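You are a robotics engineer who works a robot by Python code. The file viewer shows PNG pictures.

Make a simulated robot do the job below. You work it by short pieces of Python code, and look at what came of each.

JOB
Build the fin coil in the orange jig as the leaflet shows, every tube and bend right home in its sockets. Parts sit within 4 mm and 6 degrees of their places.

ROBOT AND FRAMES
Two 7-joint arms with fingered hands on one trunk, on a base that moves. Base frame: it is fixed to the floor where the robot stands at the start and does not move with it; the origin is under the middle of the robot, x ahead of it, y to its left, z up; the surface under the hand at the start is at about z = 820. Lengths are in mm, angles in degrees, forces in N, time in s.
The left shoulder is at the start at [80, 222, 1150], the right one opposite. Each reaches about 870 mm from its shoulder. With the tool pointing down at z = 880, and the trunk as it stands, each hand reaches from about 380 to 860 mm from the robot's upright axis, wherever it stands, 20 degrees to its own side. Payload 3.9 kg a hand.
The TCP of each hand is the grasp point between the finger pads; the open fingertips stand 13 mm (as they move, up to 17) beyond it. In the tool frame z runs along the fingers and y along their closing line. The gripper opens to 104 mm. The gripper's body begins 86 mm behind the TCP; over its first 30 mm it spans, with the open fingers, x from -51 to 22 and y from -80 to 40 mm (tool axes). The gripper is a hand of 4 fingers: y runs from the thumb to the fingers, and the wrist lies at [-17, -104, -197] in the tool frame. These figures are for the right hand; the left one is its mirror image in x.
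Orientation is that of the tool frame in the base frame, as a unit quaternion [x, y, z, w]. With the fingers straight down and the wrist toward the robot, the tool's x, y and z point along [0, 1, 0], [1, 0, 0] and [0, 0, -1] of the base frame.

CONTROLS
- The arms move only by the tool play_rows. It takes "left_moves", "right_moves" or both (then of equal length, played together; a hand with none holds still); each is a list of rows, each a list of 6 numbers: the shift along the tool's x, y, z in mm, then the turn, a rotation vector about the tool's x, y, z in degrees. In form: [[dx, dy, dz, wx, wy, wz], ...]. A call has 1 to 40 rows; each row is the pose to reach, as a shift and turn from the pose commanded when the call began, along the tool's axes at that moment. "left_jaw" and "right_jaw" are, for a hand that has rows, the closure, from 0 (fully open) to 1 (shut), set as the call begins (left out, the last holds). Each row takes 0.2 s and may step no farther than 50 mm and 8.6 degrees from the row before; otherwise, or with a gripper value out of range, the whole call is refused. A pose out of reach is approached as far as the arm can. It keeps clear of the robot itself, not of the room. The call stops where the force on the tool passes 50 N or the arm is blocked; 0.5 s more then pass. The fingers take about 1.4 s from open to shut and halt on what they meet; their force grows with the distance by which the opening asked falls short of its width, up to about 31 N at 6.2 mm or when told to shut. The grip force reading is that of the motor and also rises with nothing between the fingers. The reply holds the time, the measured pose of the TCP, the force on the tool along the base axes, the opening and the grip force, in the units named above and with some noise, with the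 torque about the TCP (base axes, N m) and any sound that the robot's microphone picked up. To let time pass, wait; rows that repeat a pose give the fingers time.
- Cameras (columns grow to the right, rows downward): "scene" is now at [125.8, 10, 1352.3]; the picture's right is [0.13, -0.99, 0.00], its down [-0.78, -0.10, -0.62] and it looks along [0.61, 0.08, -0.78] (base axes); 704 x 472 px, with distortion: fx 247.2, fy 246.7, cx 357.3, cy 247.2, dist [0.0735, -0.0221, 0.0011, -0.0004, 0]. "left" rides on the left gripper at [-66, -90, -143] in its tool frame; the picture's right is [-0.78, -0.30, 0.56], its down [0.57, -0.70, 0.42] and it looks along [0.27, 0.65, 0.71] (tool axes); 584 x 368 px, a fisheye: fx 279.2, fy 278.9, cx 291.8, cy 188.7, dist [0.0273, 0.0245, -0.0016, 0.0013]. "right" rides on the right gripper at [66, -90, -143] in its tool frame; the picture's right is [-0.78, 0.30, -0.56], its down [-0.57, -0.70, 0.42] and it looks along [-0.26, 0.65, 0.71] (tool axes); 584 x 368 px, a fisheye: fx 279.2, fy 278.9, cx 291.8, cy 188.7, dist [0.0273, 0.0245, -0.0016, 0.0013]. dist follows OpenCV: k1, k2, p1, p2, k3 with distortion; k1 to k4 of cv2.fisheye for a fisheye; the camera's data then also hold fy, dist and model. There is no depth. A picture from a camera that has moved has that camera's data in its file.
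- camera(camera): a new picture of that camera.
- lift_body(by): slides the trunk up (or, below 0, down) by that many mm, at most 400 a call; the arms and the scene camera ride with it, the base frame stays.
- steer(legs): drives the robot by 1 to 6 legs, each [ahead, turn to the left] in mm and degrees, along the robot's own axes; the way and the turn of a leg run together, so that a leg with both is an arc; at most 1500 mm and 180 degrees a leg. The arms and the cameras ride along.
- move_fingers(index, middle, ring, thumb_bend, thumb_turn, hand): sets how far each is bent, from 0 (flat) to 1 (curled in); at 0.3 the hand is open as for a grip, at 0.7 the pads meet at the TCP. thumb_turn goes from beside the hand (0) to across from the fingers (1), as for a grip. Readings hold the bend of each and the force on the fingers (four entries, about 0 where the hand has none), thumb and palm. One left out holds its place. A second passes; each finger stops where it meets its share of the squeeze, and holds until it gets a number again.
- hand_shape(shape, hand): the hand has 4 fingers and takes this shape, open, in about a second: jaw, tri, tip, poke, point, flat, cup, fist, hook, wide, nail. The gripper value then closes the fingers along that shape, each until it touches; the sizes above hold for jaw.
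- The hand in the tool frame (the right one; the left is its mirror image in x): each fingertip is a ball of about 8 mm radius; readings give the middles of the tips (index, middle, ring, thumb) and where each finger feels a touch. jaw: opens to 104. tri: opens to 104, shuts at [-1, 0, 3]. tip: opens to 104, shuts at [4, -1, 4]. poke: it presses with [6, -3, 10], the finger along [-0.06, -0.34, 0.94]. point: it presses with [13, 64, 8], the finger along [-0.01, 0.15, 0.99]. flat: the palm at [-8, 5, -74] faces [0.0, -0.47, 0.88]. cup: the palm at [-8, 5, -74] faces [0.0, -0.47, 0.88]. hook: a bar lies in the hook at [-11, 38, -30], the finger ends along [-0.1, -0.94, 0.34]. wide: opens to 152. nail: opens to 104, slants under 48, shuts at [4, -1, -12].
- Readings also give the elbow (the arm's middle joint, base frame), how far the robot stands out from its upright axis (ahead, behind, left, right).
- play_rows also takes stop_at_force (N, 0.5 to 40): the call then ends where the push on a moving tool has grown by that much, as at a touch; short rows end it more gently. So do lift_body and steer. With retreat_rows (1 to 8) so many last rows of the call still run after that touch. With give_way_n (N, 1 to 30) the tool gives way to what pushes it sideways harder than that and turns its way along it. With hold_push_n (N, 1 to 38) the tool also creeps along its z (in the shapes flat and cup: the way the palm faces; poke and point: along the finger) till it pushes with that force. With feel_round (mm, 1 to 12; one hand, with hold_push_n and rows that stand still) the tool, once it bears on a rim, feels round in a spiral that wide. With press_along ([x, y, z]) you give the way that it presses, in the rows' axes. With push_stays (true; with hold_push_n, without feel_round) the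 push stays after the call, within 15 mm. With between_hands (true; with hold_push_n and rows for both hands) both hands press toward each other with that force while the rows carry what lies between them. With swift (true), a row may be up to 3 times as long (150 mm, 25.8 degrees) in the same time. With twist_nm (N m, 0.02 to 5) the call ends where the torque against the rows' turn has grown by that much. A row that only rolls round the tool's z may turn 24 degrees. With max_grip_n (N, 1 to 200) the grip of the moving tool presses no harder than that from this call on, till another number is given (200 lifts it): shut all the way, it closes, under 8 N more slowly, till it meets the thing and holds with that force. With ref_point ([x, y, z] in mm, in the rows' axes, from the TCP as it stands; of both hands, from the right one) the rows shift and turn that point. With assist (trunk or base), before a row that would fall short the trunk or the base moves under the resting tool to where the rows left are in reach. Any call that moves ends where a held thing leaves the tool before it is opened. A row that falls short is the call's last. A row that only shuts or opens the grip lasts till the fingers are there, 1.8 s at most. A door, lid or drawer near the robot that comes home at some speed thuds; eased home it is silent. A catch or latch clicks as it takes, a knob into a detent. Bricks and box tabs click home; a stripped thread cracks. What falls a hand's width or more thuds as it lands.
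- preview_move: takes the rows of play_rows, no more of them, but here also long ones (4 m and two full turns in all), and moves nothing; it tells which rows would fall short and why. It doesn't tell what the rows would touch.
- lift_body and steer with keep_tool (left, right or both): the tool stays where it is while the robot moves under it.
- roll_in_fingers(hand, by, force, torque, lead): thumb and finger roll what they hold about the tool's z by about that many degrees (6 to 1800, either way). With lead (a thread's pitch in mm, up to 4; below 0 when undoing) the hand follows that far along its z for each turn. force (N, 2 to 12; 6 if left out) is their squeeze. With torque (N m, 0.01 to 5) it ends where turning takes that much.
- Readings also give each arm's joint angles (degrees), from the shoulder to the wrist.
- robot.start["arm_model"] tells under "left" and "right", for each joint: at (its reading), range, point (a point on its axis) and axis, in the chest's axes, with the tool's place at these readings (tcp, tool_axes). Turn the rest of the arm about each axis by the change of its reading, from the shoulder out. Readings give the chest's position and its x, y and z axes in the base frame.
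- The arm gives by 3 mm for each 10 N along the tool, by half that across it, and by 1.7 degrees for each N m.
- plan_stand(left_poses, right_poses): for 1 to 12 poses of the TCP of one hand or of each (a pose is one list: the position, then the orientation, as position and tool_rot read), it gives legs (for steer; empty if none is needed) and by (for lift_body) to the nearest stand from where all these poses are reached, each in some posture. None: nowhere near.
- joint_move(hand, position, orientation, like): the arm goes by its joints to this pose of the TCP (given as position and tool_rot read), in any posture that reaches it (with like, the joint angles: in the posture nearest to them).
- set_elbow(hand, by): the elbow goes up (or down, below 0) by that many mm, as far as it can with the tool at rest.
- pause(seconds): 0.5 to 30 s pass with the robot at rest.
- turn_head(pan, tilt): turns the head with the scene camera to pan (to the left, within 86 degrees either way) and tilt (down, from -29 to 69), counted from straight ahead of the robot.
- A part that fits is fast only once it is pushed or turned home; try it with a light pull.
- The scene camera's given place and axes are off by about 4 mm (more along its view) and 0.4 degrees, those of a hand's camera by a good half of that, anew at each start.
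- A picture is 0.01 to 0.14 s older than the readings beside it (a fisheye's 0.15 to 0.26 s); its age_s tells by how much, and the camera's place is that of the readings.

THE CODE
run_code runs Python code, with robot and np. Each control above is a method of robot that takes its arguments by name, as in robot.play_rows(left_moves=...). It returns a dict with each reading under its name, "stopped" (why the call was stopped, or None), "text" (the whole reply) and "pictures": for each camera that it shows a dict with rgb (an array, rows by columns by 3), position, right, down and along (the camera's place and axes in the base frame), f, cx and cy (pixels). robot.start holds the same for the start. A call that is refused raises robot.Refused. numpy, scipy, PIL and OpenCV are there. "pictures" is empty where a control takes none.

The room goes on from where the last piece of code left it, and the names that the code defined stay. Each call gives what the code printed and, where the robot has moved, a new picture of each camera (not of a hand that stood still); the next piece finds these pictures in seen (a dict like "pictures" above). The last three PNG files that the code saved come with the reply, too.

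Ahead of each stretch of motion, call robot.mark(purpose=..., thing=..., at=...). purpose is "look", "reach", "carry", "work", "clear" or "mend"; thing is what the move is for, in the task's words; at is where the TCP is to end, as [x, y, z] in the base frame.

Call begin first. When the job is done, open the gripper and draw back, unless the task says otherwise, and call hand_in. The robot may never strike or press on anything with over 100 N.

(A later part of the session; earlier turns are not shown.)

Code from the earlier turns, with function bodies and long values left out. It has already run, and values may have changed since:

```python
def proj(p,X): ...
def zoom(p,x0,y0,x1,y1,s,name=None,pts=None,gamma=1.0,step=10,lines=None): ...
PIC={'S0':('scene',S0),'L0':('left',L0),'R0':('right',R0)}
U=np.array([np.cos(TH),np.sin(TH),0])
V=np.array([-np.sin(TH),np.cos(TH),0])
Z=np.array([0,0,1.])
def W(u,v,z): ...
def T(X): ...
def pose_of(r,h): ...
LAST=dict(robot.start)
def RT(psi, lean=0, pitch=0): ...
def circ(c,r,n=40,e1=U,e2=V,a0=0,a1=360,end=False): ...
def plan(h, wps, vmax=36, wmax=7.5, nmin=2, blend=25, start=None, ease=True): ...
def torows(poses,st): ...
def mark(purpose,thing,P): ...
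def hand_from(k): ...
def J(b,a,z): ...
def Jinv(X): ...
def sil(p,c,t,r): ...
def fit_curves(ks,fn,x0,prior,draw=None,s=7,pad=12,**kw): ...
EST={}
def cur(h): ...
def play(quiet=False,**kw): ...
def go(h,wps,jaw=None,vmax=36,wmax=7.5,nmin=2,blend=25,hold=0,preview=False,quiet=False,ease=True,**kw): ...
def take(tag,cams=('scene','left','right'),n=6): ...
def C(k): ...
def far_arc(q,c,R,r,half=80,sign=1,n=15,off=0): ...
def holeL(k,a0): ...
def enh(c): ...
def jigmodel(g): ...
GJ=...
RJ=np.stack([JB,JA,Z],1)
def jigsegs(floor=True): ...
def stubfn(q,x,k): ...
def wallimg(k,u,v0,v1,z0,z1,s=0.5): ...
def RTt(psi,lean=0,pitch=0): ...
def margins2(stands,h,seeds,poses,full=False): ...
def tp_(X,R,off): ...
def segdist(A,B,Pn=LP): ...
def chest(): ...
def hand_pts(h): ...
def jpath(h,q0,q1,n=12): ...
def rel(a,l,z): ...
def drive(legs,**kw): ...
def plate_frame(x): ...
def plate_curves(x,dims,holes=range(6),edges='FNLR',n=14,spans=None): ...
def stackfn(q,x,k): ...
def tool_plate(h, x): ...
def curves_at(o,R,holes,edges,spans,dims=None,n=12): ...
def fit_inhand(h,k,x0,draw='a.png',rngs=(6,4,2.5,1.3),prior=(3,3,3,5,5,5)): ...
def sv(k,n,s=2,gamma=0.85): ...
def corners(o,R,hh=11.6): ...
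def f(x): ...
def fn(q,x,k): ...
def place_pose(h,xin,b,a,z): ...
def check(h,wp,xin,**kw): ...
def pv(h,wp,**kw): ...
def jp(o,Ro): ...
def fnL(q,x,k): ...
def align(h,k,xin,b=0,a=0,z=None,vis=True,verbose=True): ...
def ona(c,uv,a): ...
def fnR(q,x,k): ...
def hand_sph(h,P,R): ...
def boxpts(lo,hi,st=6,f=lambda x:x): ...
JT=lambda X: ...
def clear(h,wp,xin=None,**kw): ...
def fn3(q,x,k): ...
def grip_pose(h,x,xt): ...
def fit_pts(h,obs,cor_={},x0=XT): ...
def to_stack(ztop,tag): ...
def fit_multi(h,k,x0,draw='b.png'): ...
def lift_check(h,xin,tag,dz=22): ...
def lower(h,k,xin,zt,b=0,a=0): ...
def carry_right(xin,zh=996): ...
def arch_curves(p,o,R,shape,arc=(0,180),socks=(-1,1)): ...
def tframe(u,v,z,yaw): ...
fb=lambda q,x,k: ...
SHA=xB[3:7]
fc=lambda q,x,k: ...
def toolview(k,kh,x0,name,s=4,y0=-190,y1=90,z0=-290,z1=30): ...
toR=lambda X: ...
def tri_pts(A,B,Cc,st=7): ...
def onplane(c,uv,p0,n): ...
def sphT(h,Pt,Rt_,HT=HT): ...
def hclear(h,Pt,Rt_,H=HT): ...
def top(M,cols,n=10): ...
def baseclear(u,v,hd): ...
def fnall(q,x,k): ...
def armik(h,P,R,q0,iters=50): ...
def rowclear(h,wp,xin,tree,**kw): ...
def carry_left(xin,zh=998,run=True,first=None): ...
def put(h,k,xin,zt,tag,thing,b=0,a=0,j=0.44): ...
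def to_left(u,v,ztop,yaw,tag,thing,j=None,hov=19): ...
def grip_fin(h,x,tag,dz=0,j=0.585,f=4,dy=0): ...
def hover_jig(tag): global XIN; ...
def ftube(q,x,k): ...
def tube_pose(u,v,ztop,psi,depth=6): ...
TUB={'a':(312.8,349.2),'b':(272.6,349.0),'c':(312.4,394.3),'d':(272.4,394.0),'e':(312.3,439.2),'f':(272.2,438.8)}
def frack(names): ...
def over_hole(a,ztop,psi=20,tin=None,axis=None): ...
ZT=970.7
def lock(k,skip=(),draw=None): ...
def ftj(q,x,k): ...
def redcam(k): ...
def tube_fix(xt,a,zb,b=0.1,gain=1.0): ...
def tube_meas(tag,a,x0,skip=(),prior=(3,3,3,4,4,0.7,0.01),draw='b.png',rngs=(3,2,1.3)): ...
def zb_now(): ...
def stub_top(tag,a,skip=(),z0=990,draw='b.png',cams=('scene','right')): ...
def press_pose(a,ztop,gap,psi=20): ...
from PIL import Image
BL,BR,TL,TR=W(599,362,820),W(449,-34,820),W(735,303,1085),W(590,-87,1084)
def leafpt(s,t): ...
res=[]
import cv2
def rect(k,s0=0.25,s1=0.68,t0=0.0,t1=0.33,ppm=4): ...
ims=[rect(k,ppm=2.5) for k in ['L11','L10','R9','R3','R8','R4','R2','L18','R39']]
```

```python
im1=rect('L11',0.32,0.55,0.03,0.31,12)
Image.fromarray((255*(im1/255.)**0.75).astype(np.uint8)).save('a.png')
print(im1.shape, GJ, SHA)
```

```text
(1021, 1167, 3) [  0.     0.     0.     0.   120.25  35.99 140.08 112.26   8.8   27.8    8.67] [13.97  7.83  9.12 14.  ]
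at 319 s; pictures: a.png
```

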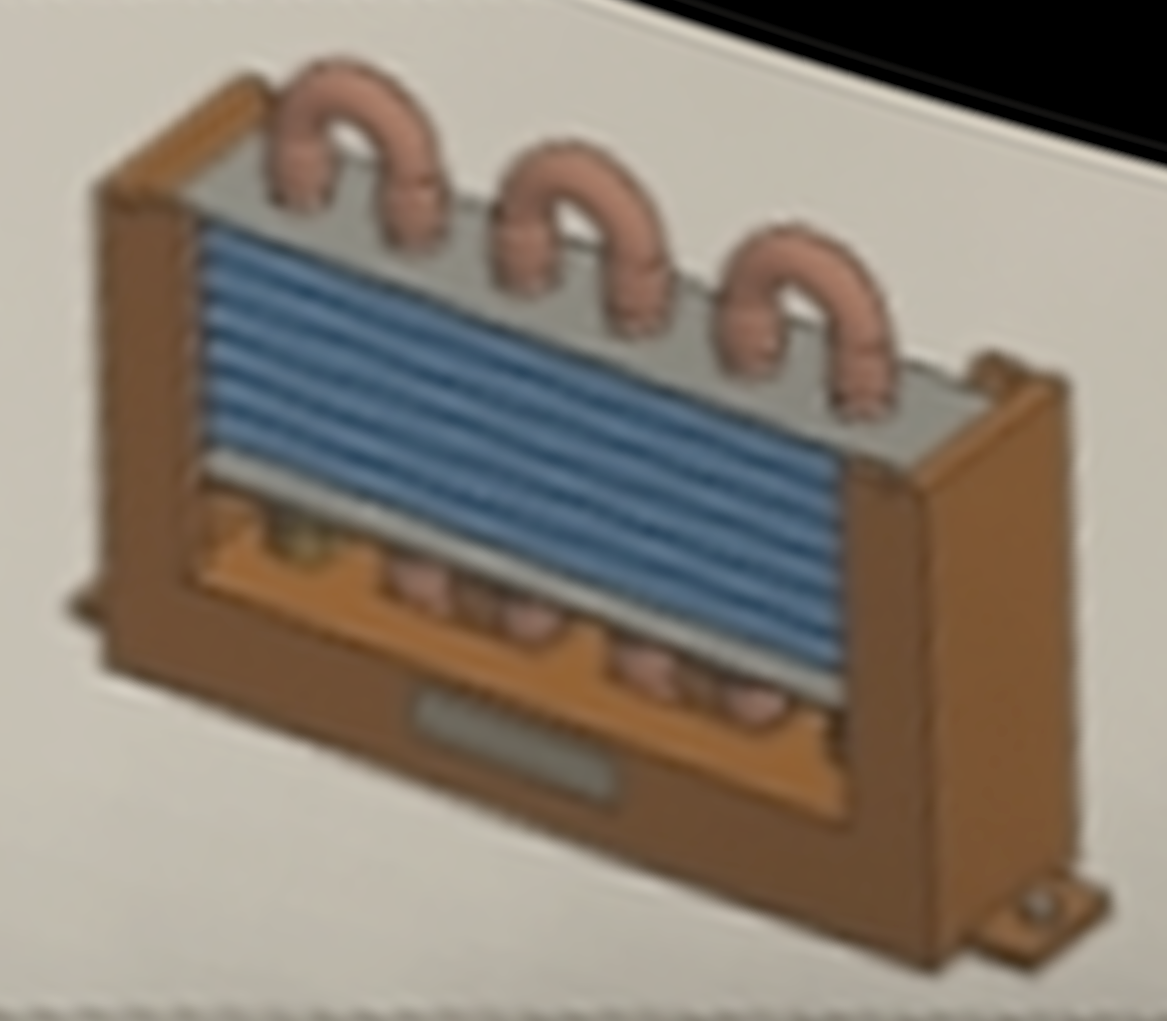

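```python
P,R=tube_pose(*TUB['b'],955.5,50); P=P+R@np.array([1.0,0,0])
wp=[(W(285,290,1012),RT(45,0,-2)),(P+38*Z,R),(P+20*Z,R)]
clear('right',wp); print(T(P))
```

```text
9 every row is in reach {'leaf': (196, 'row', 0, 'part', 1), 'post': (22, 'row', 2, 'part', 1), 'tubes': (11, 'row', 8, 'part', 1), 'box': (412, 'row', 8, 'part', 5)}
[274.8  347.26 952.9 ]
at 319 s; pictures: scene
```

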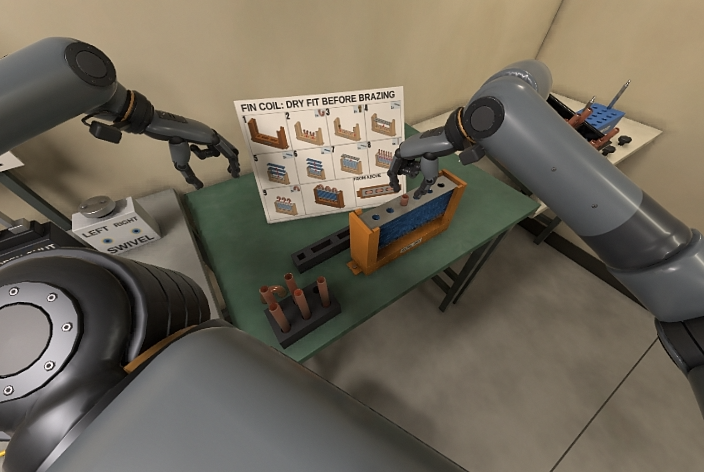

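```python
mark('reach','second tube',P)
r=go('right',wp,jaw=0.70,hold=1)
def rack_meas(tag,n,names=None):
    take(tag,('scene','right')); ks=['R%d'%tag]
    def fn(q,x,k):
        o=W(x[0],x[1],x[2]); cc=o-np.linspace(8,60,8)[:,None]*Z
        d=o-q['position']; a0=np.degrees(np.arctan2(d@V,d@U))
        return list(sil(q,cc,np.tile(Z,(8,1)),x[3]))+[circ(o,x[3],11,U,V,a0-100,a0+70,True)]
    x,sd=fit_curves(ks,fn,[*TUB[n],955.5,7.92],[3,3,0.4,0.01],rngs=(4,2.5,1.3),draw='a.png',s=8,pad=30)
    P_,R_=cur('right'); print('tube',x.round(2),sd.round(2),'top in tool',((W(*x[:3])-P_)@R_).round(1)); return x
xr=rack_meas(94,'b')
```

```text
t 321.2 stopped None
right T [277.2 348.9 973. ] ypr [50.1 -0.1 -2.1] F(T) [-0.  -0.6  0.8] M [ 0.02 -0.01 -0.02] w 29.2 grip 0.2 tip
   tips [[8.9, 22.3, 5.2], [-11.0, -3.1, -45.5], [-30.0, -7.1, -54.2], [0.4, -23.9, 3.1]] ff [0.0, 0.0, 0.0, 0.0, 0.1, 0.0] bend [0.58, 0.93, 0.95, 0.58, 1.0]
   q [64.3, 16.5, -58.6, 121.1, 76.7, -73.9, -4.1] elbow [ -70.   90. 1041.]
    ["right joints allow a turn about the tool's z of: [80.0, -120.0]"]
tube [270.16 350.27 955.47   7.92] [0.46 0.18 0.39 0.01] top in tool [ 5.8 -2.3 17.4]
at 321 s; pictures: scene, right, a.png
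```

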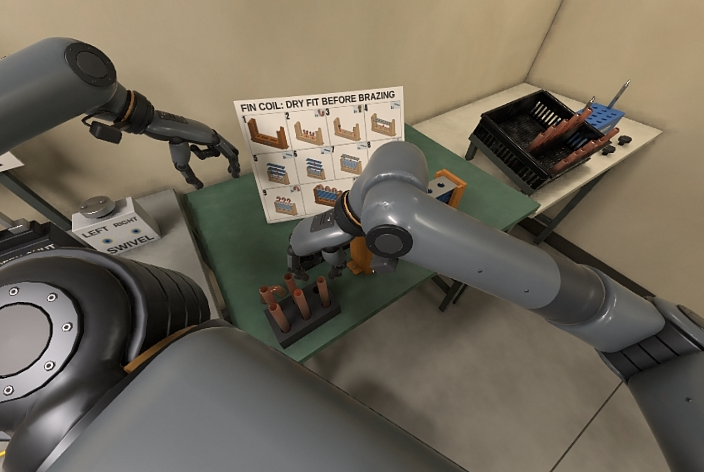

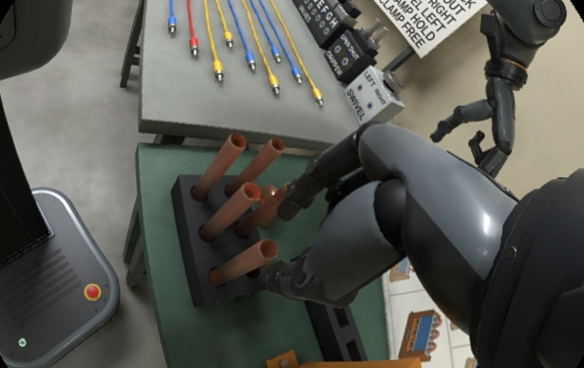

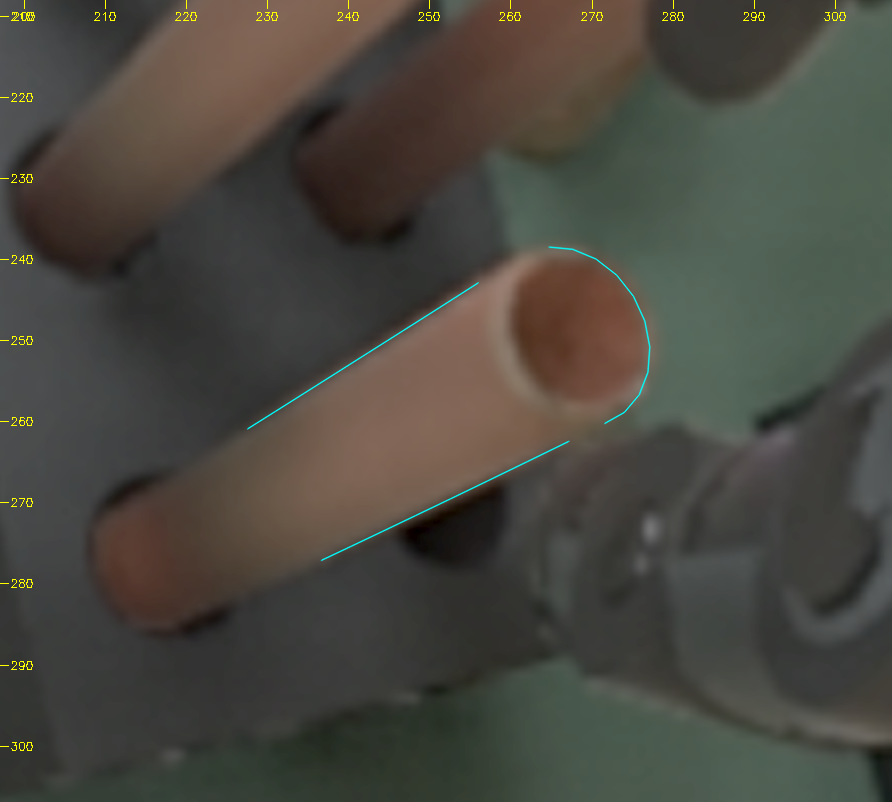

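```python
Pk,Rk=PIC['R94'][1]['tcp']; tt=(W(*xr[:3])-Pk)@Rk; print(tt.round(1), T(Pk).round(1), T(cur('right')[0]).round(1))
P0,R0=cur('right'); d=tt-np.array([4.6,1.0,-2.2]); Pg=P0+R0@d; print(d,T(Pg))
mark('reach','second tube',Pg)
r=go('right',[(Pg+9*Z,R0),(Pg,R0)],vmax=12,blend=4,quiet=True)
r=play(right_moves=[[0.]*6]*4,right_jaw=1.0,max_grip_n=14)
```

```text
[ 6.1 -3.3 16.8] [276.5 348.4 972.4] [275.6 347.8 972.9]
[ 1.47 -4.29 19.04] [272.19 346.   953.76]
t 324.0 stopped None
right T [273.6 345.5 953.5] ypr [50.1 -0.1 -2.1] F(T) [-0.1  0.6  0.4] M [0.05 0.02 0.  ] w 10.3 grip 13.6 tip
   tips [[8.7, 9.5, 3.8], [-11.3, -3.4, -52.9], [-29.7, -7.1, -61.2], [-1.4, -16.4, 2.2]] ff [11.8, 0.0, 0.0, 0.0, 11.8, 0.0] bend [0.69, 0.98, 1.0, 0.64, 1.0]
   q [62.3, 17.6, -60.5, 121.6, 75.0, -72.4, -5.2] elbow [ -77.   87. 1034.]
    ['left_mean force: [0.0, 0.16, -0.09]', 'right_mean force: [-0.17, 0.05, 0.02]', 'right_touch: [[5.4, 4.4, 3.5], -, -, [1.2, -10.1, 2.4]]', "right joints allow a turn about the tool's z of: [80.0, -130.0]"]
at 324 s; pictures: scene, right
```

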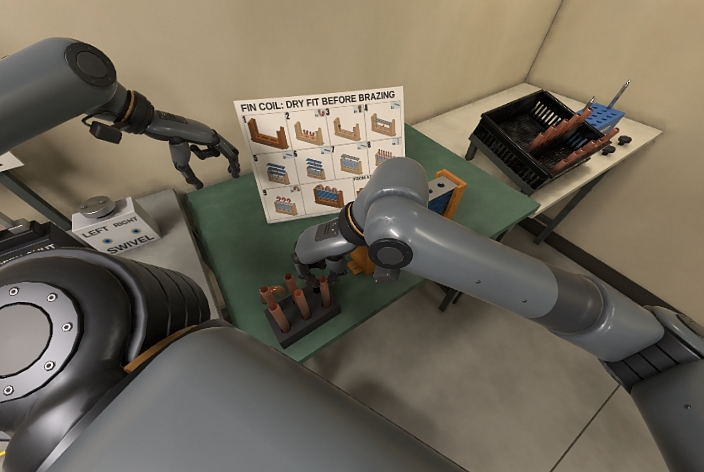

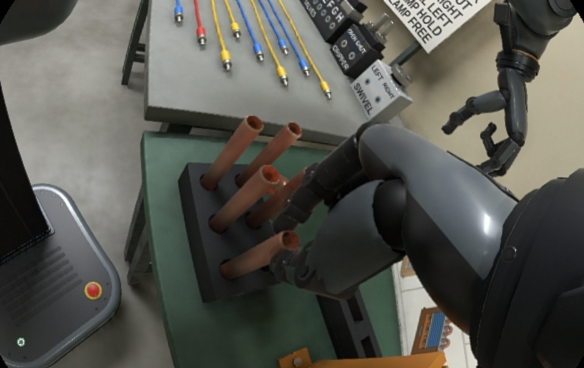

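```python
def tube_carry(a,psi,tin,ztop=1116,pre=True):
    P0,R0=cur('right'); Ph,Rh=over_hole(a,ztop,psi,tin=np.array(tin))
    Pm=P0+75*Z; Pt=P0.copy(); Pt[2]=Ph[2]+12
    d=(Ph-P0)*[1,1,0]; d/=np.linalg.norm(d)
    wp=[(Pm,R0),(Pt+25*d,R0),(Ph+14*Z-12*d,Rh),(Ph+6*Z,Rh),(Ph,Rh)]
    ok=clear('right',wp,vmax=32,blend=20) if pre else True
    return wp,ok
wp,ok=tube_carry(57,20,[4.0,-1.0,-2.6])
poses,st=plan('right',wp,vmax=32,blend=20)
print([tuple(np.round(Jinv(p+R@np.array([4,-5.5,124.5])))) for p,R in poses])
```

```text
13 every row is in reach {'leaf': (247, 'row', 12, 'part', 1), 'post': (91, 'row', 0, 'part', 11), 'tubes': (7, 'row', 0, 'part', 1), 'box': (414, 'row', 0, 'part', 5)}
[(np.float64(-66.0), np.float64(261.0), np.float64(845.0)), (np.float64(-66.0), np.float64(261.0), np.float64(877.0)), (np.float64(-65.0), np.float64(259.0), np.float64(909.0)), (np.float64(-63.0), np.float64(252.0), np.float64(941.0)), (np.float64(-61.0), np.float64(244.0), np.float64(972.0)), (np.float64(-57.0), np.float64(232.0), np.float64(997.0)), (np.float64(-48.0), np.float64(205.0), np.float64(1001.0)), (np.float64(-38.0), np.float64(174.0), np.float64(1002.0)), (np.float64(-28.0), np.float64(144.0), np.float64(1002.0)), (np.float64(-18.0), np.float64(113.0), np.float64(1002.0)), (np.float64(-8.0), np.float64(83.0), np.float64(1002.0)), (np.float64(-1.0), np.float64(62.0), np.float64(997.0)), (np.float64(0.0), np.float64(57.0), np.float64(989.0))]
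at 324 s; pictures: scene
```

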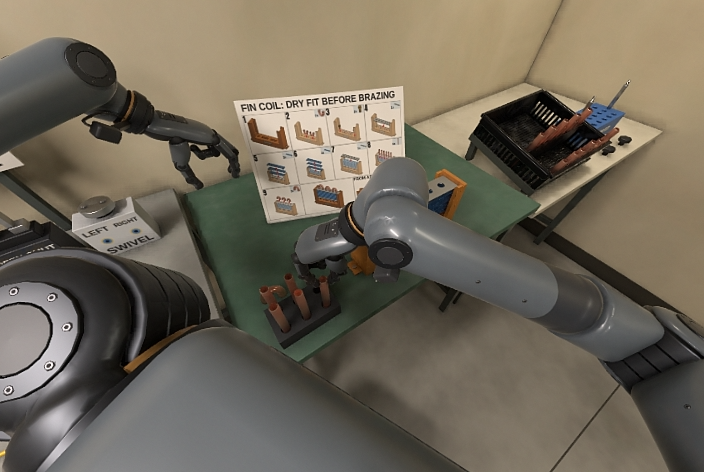

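```python
wp,ok=tube_carry(57,20,[4.0,-1.0,-2.6],ztop=1113,pre=False)
mark('carry','second tube',over_hole(57,990,20)[0])
r=go('right',wp,vmax=32,blend=20,hold=2)
xt=tube_meas(95,57,[0,57,1113,0,57,127,7.92],skip=(19,))
```

```text
t 327.1 stopped None
right T [ 337.6  140.  1110.7] ypr [20.1  0.1 -1.9] F(T) [-0.2  0.  -0.2] M [ 0.02 -0.   -0.01] w 10.1 grip 14.2 tip
   tips [[7.6, 10.9, 3.7], [-10.9, -1.6, -56.9], [-30.0, -5.1, -64.1], [0.2, -16.0, 2.0]] ff [13.0, 0.0, 0.0, 0.1, 13.0, 0.1] bend [0.69, 1.0, 1.0, 0.64, 1.0]
   q [78.1, 22.1, -40.7, 96.6, 81.6, -82.5, 1.4] elbow [ -65.   64. 1130.]
    ['left_mean force: [0.07, 0.03, -0.13]', 'right_mean force: [0.24, -0.33, -0.5]', 'right_touch: [[6.4, 5.2, 4.5], -, -, [1.8, -9.8, 3.5]]', "right joints allow a turn about the tool's z of: [150.0, -80.0]"]
R95 ex [ 0.27  0.49 -0.94 -0.01 -0.04 -0.12] inl 69 / 90 med 0.25
S95 ex [ 0.03  0.7  -0.26 -0.04  0.01 -0.01] inl 85 / 96 med 0.21
tube [   2.61   55.27 1112.08    1.89   57.06  127.54    7.92] [0.46 0.24 0.42 0.43 0.29 0.59 0.01]
 top in tool [ 1.4  1.1 -0.9] bottom [  3.3  -3.2 126.5] Pv-cur [-0.6 -0.2  0.6]
at 327 s; pictures: scene, right, b.png
```

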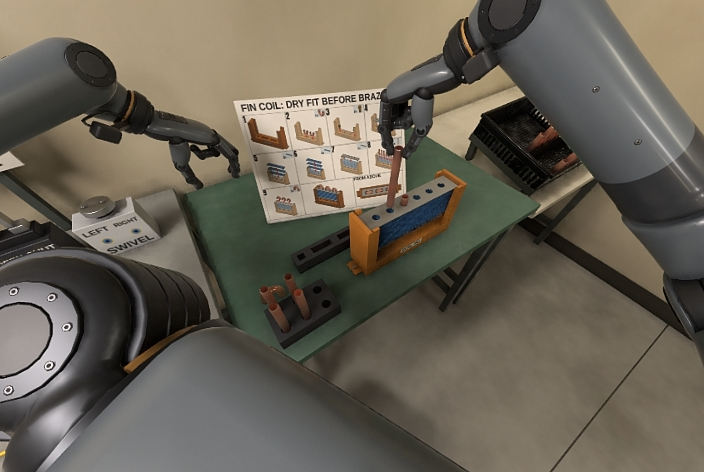

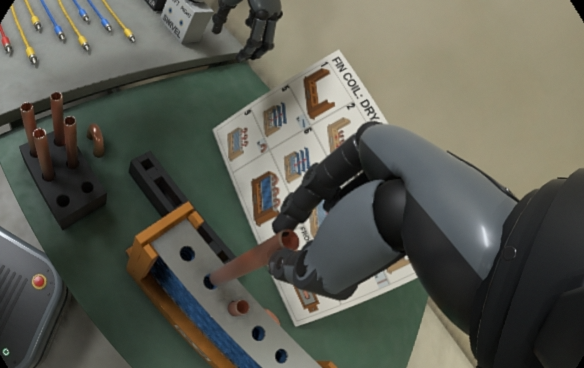

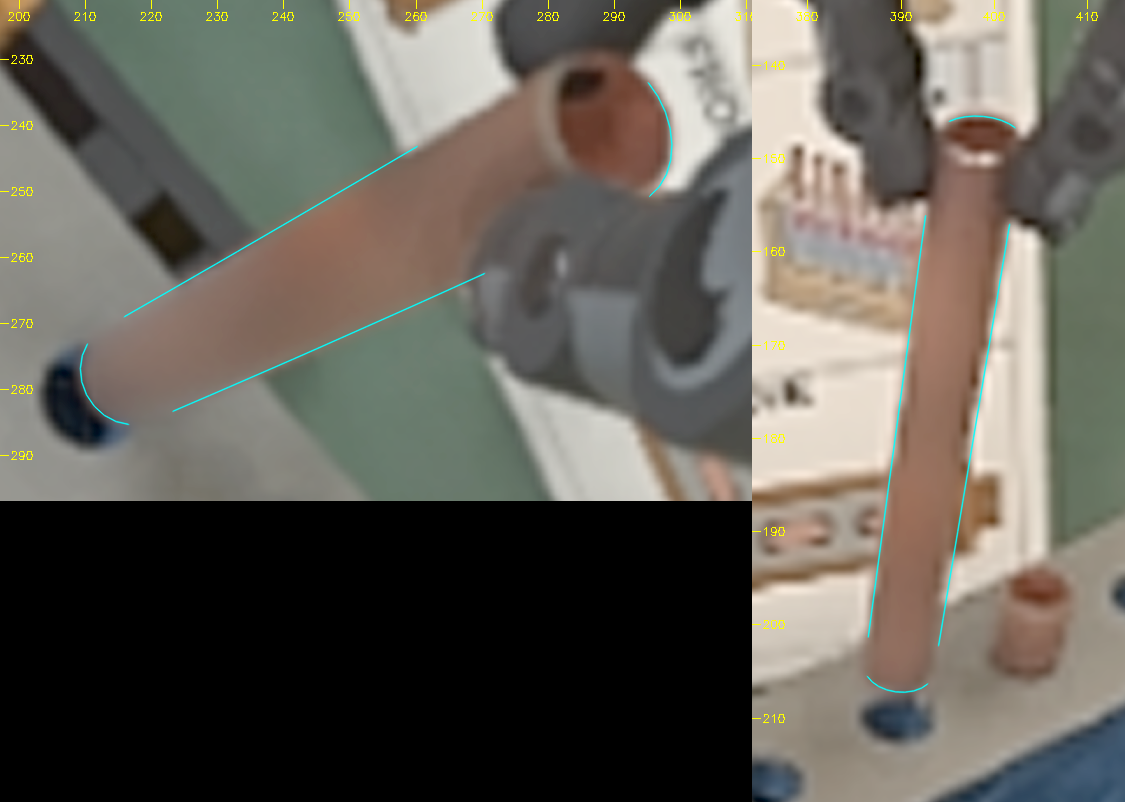

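```python
def tube_feed(xt,a,b=-0.1,da=-0.3,zend=873,stop=4):
    Pf,Rf=tube_fix(xt,a+da,974,b); zb0=xt[2]-xt[5]
    poses=[(Pf+max(3,(zb0-974)*0.45)*Z,Rf),(Pf,Rf),(Pf-2*Z,Rf),(Pf-5*Z,Rf)]
    n=int(np.ceil((969-zend)/5)); poses+=[(Pf-(5+(969-zend)*(i+1)/n)*Z,Rf) for i in range(n)]
    r=play(right_moves=torows(poses,cur('right')),stop_at_force=stop)
    print('bottom z est',974+(pose_of(r,'right')[0]-Pf)[2],'off',(Jinv(pose_of(r,'right')[0])-Jinv(Pf))[:2].round(1)); return Pf,Rf
Pf,Rf=tube_feed(xt,57)
```

```text
t 332.4 stopped None
right T [334.1 141.7 998.5] ypr [20. -1. -2.] F(T) [ 0.1 -0.4 -0.5] M [ 0.01 -0.02  0.02] w 10.1 grip 14.3 tip
   tips [[7.6, 10.9, 3.7], [-10.9, -1.6, -56.9], [-30.0, -5.1, -64.1], [0.2, -16.0, 2.0]] ff [12.9, 0.0, 0.0, 0.1, 13.0, 0.0] bend [0.69, 1.0, 1.0, 0.64, 1.0]
   q [66.7, 23.9, -49.5, 102.7, 72.7, -73.3, -0.3] elbow [ -95.   65. 1069.]
    ['right_touch: [[5.6, 4.9, 4.2], -, -, [1.6, -10.3, 2.4]]', "right joints allow a turn about the tool's z of: [170.0, -100.0]"]
bottom z est 872.4753613044836 off [-0.2  0.4]
at 332 s; pictures: scene, right
```

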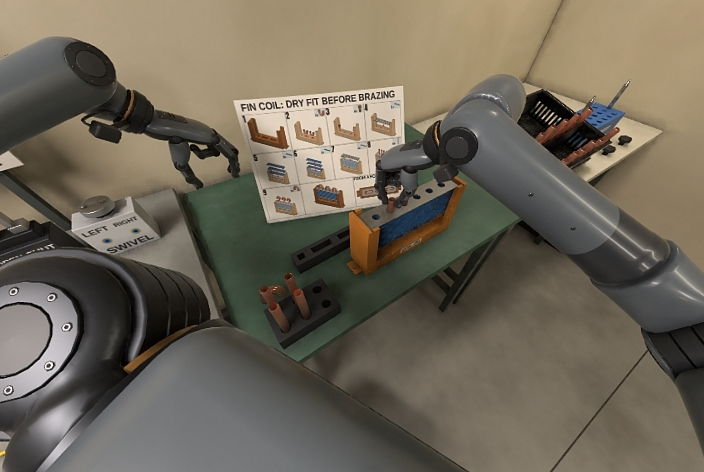

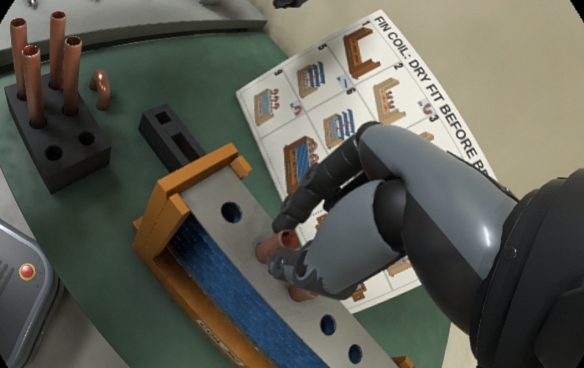

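```python
P0,R0=cur('right'); mark('work','second tube',P0-11*Z)
r=play(right_moves=torows([(P0-d*Z,R0) for d in (3,5.5,7.5,9,10,11,12,13,14,14)],(P0,R0)),stop_at_force=8)
print('bottom z est',974+(pose_of(r,'right')[0]-Pf)[2])
```

```text
t 334.6 stopped None
right T [333.8 141.6 988.1] ypr [20.  -0.8 -2.2] F(T) [-0.4 -0.5  3.5] M [ 0.02 -0.    0.  ] w 10.4 grip 14.2 tip
   tips [[7.6, 10.9, 3.7], [-10.9, -1.6, -56.9], [-30.0, -5.1, -64.1], [0.2, -16.0, 2.0]] ff [13.9, 0.0, 0.1, 0.0, 13.9, 0.0] bend [0.69, 1.0, 1.0, 0.64, 1.0]
   q [65.6, 23.9, -50.3, 102.9, 71.8, -72.4, -0.6] elbow [ -94.   65. 1064.]
    ['right_touch: [[6.2, 4.8, 4.4], -, -, [2.4, -10.3, 3.5]]', "right joints allow a turn about the tool's z of: [170.0, -100.0]"]
bottom z est 862.0753613044836
at 335 s; pictures: scene, right
```

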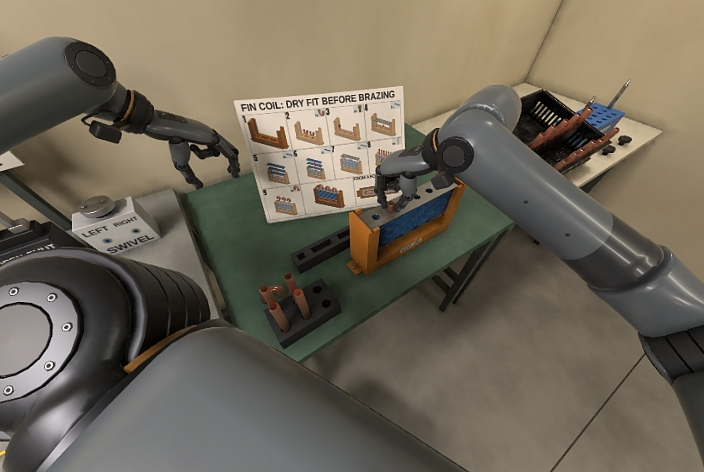

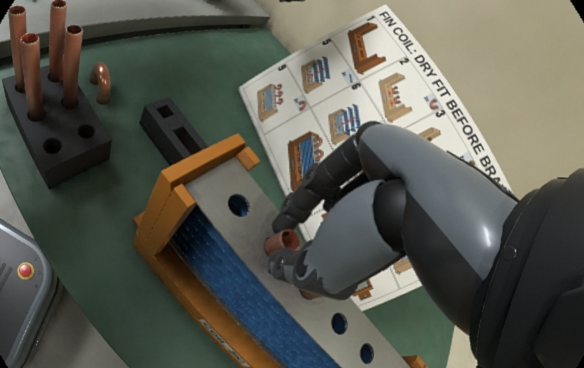

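```python
print(r['text']); print(T(P0),T(cur('right')[0]))
take(96,('scene','right'),n=8)
lock('R96',(19,57)); lock('S96',(19,57))
zoom(PIC['R96'][1],250,210,330,310,10,'a.png',lines=[proj(C('R96'),circ(J(0.1,a-0.3,989.5),7.92,30)) for a in (19,57)])
zoom(PIC['S96'][1],365,170,425,225,16,'b.png',lines=[proj(C('S96'),circ(J(0.1,a-0.3,989.5),7.92,30)) for a in (19,57)])
```

```text
t: 334.6
left_position: [680.5, 245.4, 1010.7]
left_tool_rot: [0.996, -0.093, 0.0, -0.001]
left_contact_force: [0.5, 0.5, -0.2]
left_ft_torque: [-0.02, -0.04, 0.01]
left_width: 56.2
left_finger_force: 0.1
left_shape: tri
left_bend: [0.49, 0.49, 0.95, 0.48, 1.0]
left_finger forces: [0.1, 0.0, 0.1, 0.0, 0.0, 0.0]
left_fingertips: [[-9.7, 35.1, 3.7], [11.3, 35.9, 3.9], [29.6, -6.5, -54.2], [0.8, -36.2, 3.5]]
left_joint angles: [107.2, 144.5, -106.0, 122.6, 114.4, -61.6, -29.1]
left_elbow: [543.1, 649.7, 1195.4]
right_position: [359.6, 46.6, 988.1]
right_tool_rot: [0.679, 0.734, 0.009, 0.018]
right_contact_force: [-0.5, -0.4, 3.5]
right_ft_torque: [0.02, -0.01, 0.0]
right_width: 10.4
right_finger_force: 14.2
right_shape: tip
right_bend: [0.69, 1.0, 1.0, 0.64, 1.0]
right_finger forces: [13.9, 0.0, 0.1, 0.0, 13.9, 0.0]
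right_fingertips: [[7.6, 10.9, 3.7], [-10.9, -1.6, -56.9], [-30.0, -5.1, -64.1], [0.2, -16.0, 2.0]]
right_touch: [[6.2, 4.8, 4.4], -, -, [2.4, -10.3, 3.5]]
right_joint angles: [65.6, 23.9, -50.3, 102.9, 71.8, -72.4, -0.6]
right_elbow: [-73.4, 88.3, 1064.3]
right joints allow a turn about the tool's z of: [170.0, -100.0]
trunk travel left (down, up): [-599.0, 341.0]
robot x, y, heading: [99.1, 497.6, -77.8]
stands out: [548.0, 243.0, 615.0, 323.0]
chest position: [98.8, 499.7, 1145.3]
chest axes: [[0.217, -0.9762, 0.0003], [0.9762, 0.217, 0.0], [0.0, 0.0003, 1.0]]
head pan, tilt: [28.1, 52.0]
[334.26 141.38 998.84] [334.26 141.38 984.84]
R96 ex [ 0.1   0.64 -0.3  -0.   -0.04 -0.17] inl 72 / 98 med 0.31
S96 ex [-0.28  0.65 -0.79 -0.03  0.05  0.02] inl 66 / 88 med 0.2
at 335 s; pictures: a.png, b.png
```

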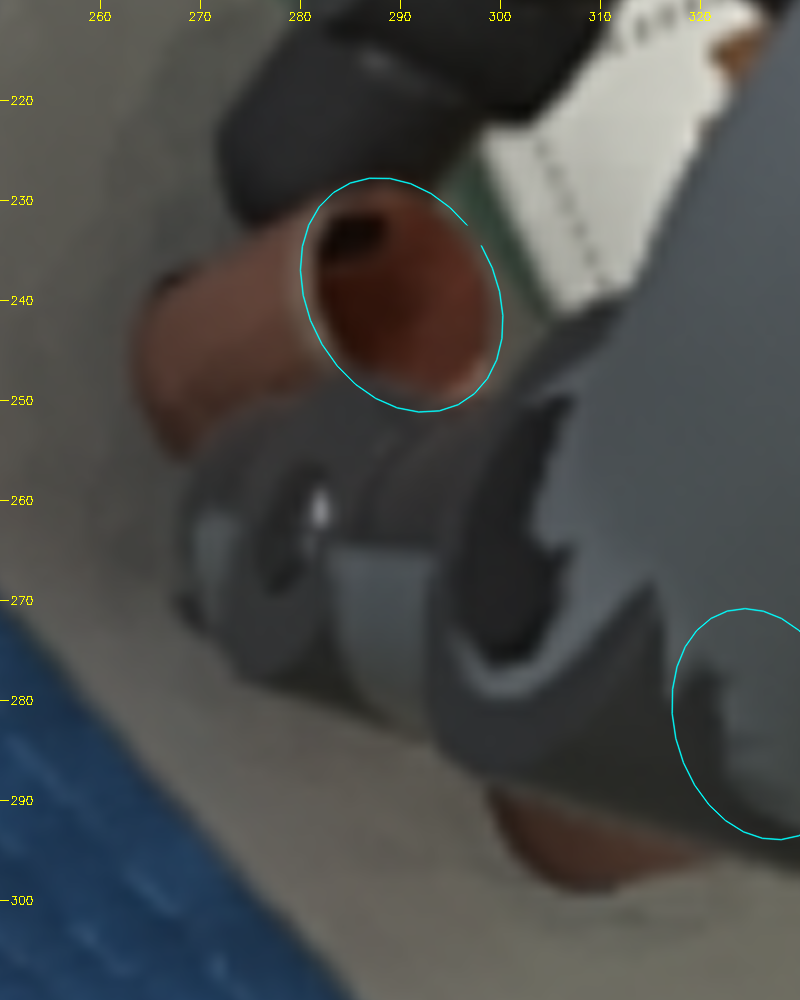

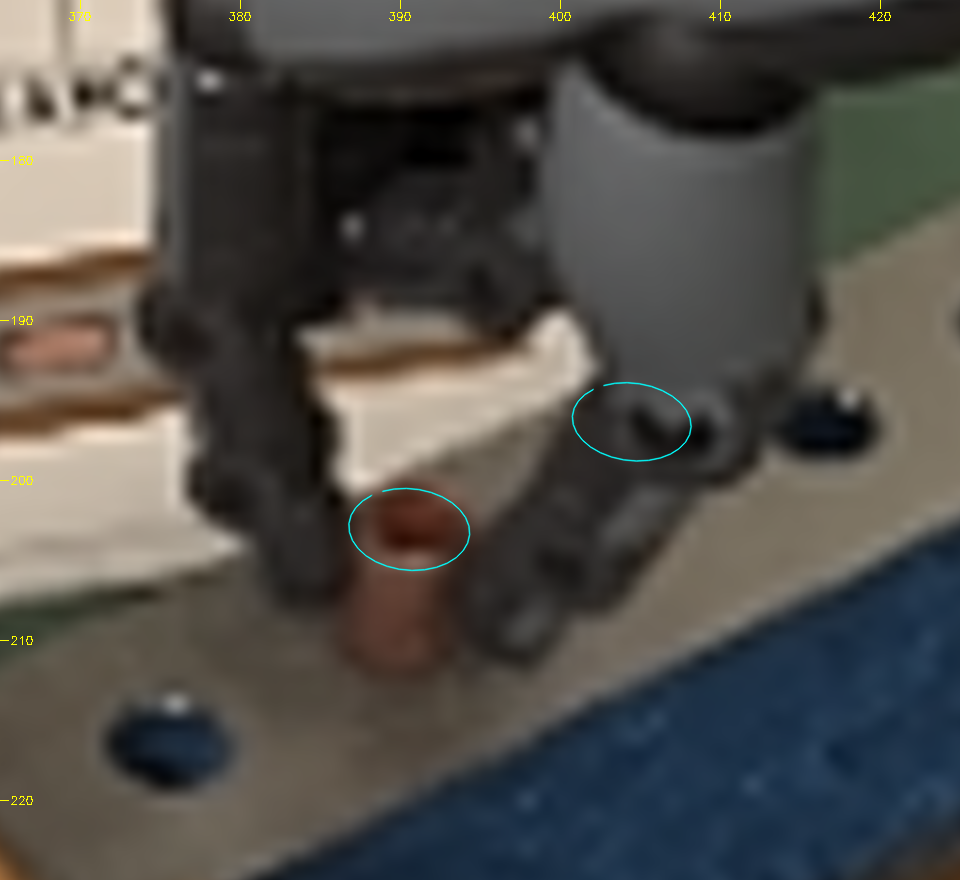

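```python
P0,R0=pose_of(LAST,'right'); R0=cur('right')[1]
r=play(right_moves=[[0.]*6]*4,hold_push_n=10,press_along=[float(x) for x in R0.T@(-Z)])
```

```text
t 335.6 stopped None
right T [333.9 142.1 985.7] ypr [20.2 -1.1 -2.2] F(T) [ 0.  -0.1  8.2] M [0.04 0.01 0.01] w 10.5 grip 14.1 tip
   tips [[7.6, 10.9, 3.7], [-10.9, -1.6, -56.9], [-30.0, -5.1, -64.1], [0.2, -16.0, 2.0]] ff [14.9, 0.0, 0.0, 0.1, 14.4, 0.0] bend [0.69, 1.0, 1.0, 0.64, 1.0]
   q [65.5, 23.9, -50.4, 102.9, 71.6, -72.2, -0.7] elbow [ -99.   65. 1060.]
    ['left_mean force: [0.01, -0.24, 0.09]', 'right_mean force: [-0.02, -0.1, 7.2]', 'right_touch: [[5.4, 5.1, 4.0], -, -, [1.8, -9.8, 2.8]]', "right joints allow a turn about the tool's z of: [170.0, -100.0]"]
at 336 s; pictures: scene
```

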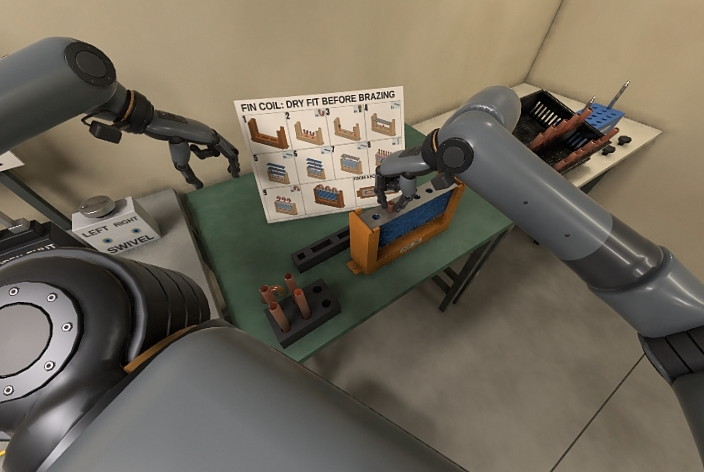

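```python
take(97,('scene','right'),n=8)
lock('R97',(19,57)); lock('S97',(19,57))
def ztop_meas(ks,a,z0=989.5,draw='a.png'):
    def fn(q,x,k):
        top=J(*x[:3]); return [far_arc(q,top,RJ,7.92,45,1,9,off=-45 if k[0]=='R' else 0),far_arc(q,J(x[0],x[1],ZT),RJ,7.92,45,-1,7,off=-15 if k[0]=='R' else 0)]
    x,sd=fit_curves(ks,fn,[0.1,a-0.3,z0],[0.3,0.3,6],rngs=(3,2,1.3),draw=draw,s=9); print(ks,'top',x.round(2),sd.round(2)); return x
for t in (96,97): ztop_meas(['R%d'%t],57); print(T(hand_from('R%d'%t)[0]).round(1))
```

```text
R97 ex [ 0.64 -0.06 -0.22 -0.06 -0.01 -0.01] inl 73 / 103 med 0.2
S97 ex [-0.19  0.77 -0.7  -0.03  0.05 -0.01] inl 64 / 89 med 0.25
['R96'] top [ -0.01  56.85 988.37] [0.29 0.25 0.53]
[333.9 141.  986.8]
['R97'] top [  0.04  56.93 988.2 ] [0.29 0.25 0.47]
[333.8 141.5 986.4]
at 336 s; pictures: a.png
```

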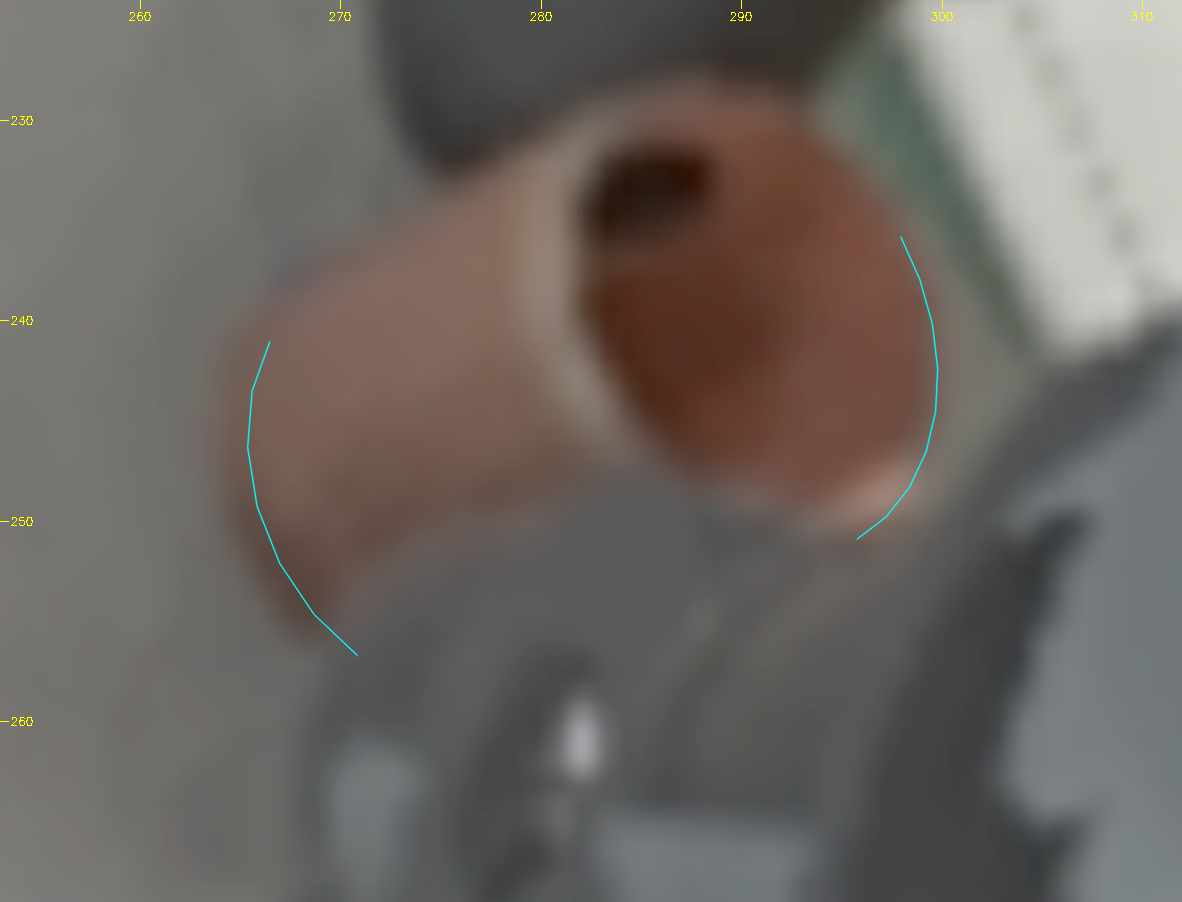

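```python
P0,R0=cur('right'); mark('work','second tube (light pull)',P0+4*Z)
r=play(right_moves=torows([(P0+d*Z,R0) for d in (3,5,7,7,7,7,7)],(P0,R0)))
take(98,('scene','right'),n=6); lock('R98',(19,57)); ztop_meas(['R98'],57,991); print(T(hand_from('R98')[0]).round(1))
a_=PIC['S97'][1]['rgb'][170:230,365:430]; b_=PIC['S98'][1]['rgb'][170:230,365:430]
Image.fromarray(np.hstack([a_,b_])).resize((130*10,600),Image.LANCZOS).save('b.png')
```

```text
t 337.1 stopped None
right T [333.7 140.8 988. ] ypr [20.  -0.9 -1.9] F(T) [-0.3 -0.7 -0.4] M [ 0.03  0.01 -0.02] w 10.6 grip 14.1 tip
   tips [[7.8, 8.8, 4.0], [-10.9, -1.6, -56.9], [-30.0, -5.1, -64.1], [-0.8, -16.6, 2.9]] ff [13.1, 0.1, 0.0, 0.0, 13.1, 0.0] bend [0.69, 1.0, 1.0, 0.64, 1.0]
   q [65.7, 23.9, -50.2, 102.8, 71.9, -72.6, -0.7] elbow [ -96.   67. 1066.]
    ['left_mean force: [0.01, -0.02, 0.01]', 'right_mean force: [0.41, 0.28, -0.29]', 'right_touch: [[6.6, 4.8, 4.4], -, -, [1.2, -10.3, 3.0]]', "right joints allow a turn about the tool's z of: [170.0, -100.0]"]
R98 ex [-0.56  0.91  1.18  0.03 -0.08 -0.12] inl 79 / 106 med 0.24
['R98'] top [  0.01  56.79 988.92] [0.3  0.26 0.48]
[333.9 140.7 987.3]
at 337 s; pictures: scene, a.png, b.png
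```

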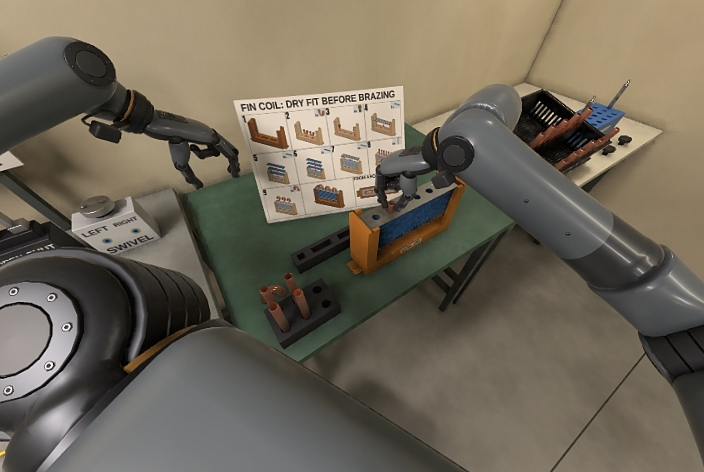

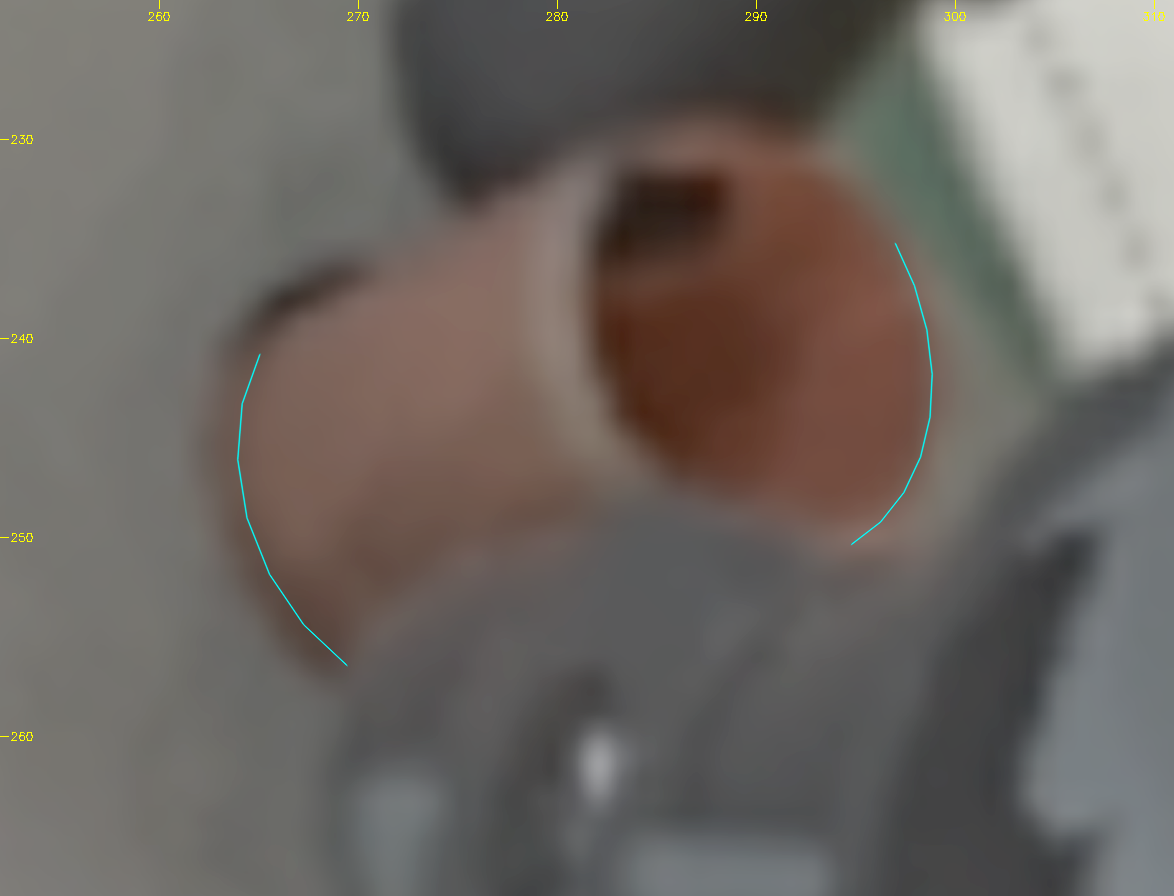

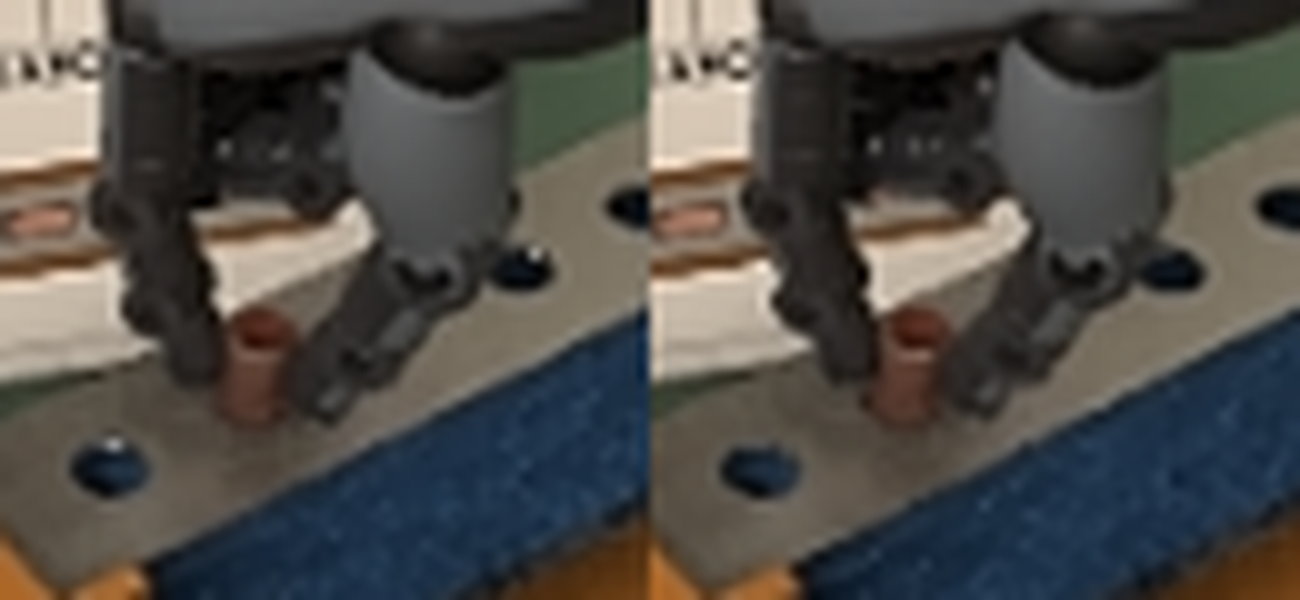

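```python
EST.pop('right',None); P0,R0=cur('right')
r=play(right_moves=torows([(P0+d*Z,R0) for d in (2,3.5,3.5,3.5,3.5,3.5,3.5)],(P0,R0)),stop_at_force=5)
take(99,('scene','right'),n=6); lock('R99',(19,57)); ztop_meas(['R99'],57,991.5,draw=None); print(T(hand_from('R99')[0]).round(1))
a_=PIC['R97'][1]['rgb'][190:320,220:350]; b_=PIC['R99'][1]['rgb'][190:320,220:350]
Image.fromarray(np.hstack([a_,b_])).resize((260*5,650),Image.LANCZOS).save('b.png')
```

```text
t 338.7 stopped None
right T [334.  140.7 992.2] ypr [20.  -0.9 -1.9] F(T) [-0.1  0.5 -1.1] M [0.01 0.04 0.01] w 10.6 grip 14.4 tip
   tips [[7.8, 8.8, 4.0], [-10.9, -1.6, -56.9], [-30.0, -5.1, -64.1], [-0.8, -16.6, 2.9]] ff [13.0, 0.0, 0.0, 0.0, 12.9, 0.1] bend [0.69, 1.0, 1.0, 0.64, 1.0]
   q [66.1, 23.8, -50.0, 102.6, 72.2, -72.9, -0.6] elbow [ -97.   68. 1062.]
    ['left_mean force: [-0.3, -0.05, 0.12]', 'right_mean force: [0.07, -0.08, -0.48]', 'right_touch: [[6.4, 4.6, 3.9], -, -, [1.2, -10.2, 2.8]]', "right joints allow a turn about the tool's z of: [170.0, -100.0]"]
R99 ex [ 0.05  0.01  0.38  0.01 -0.04 -0.11] inl 79 / 103 med 0.19
['R99'] top [ -0.04  56.9  993.96] [0.3  0.27 0.58]
[334.6 140.7 991.2]
at 339 s; pictures: scene, right, b.png
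```

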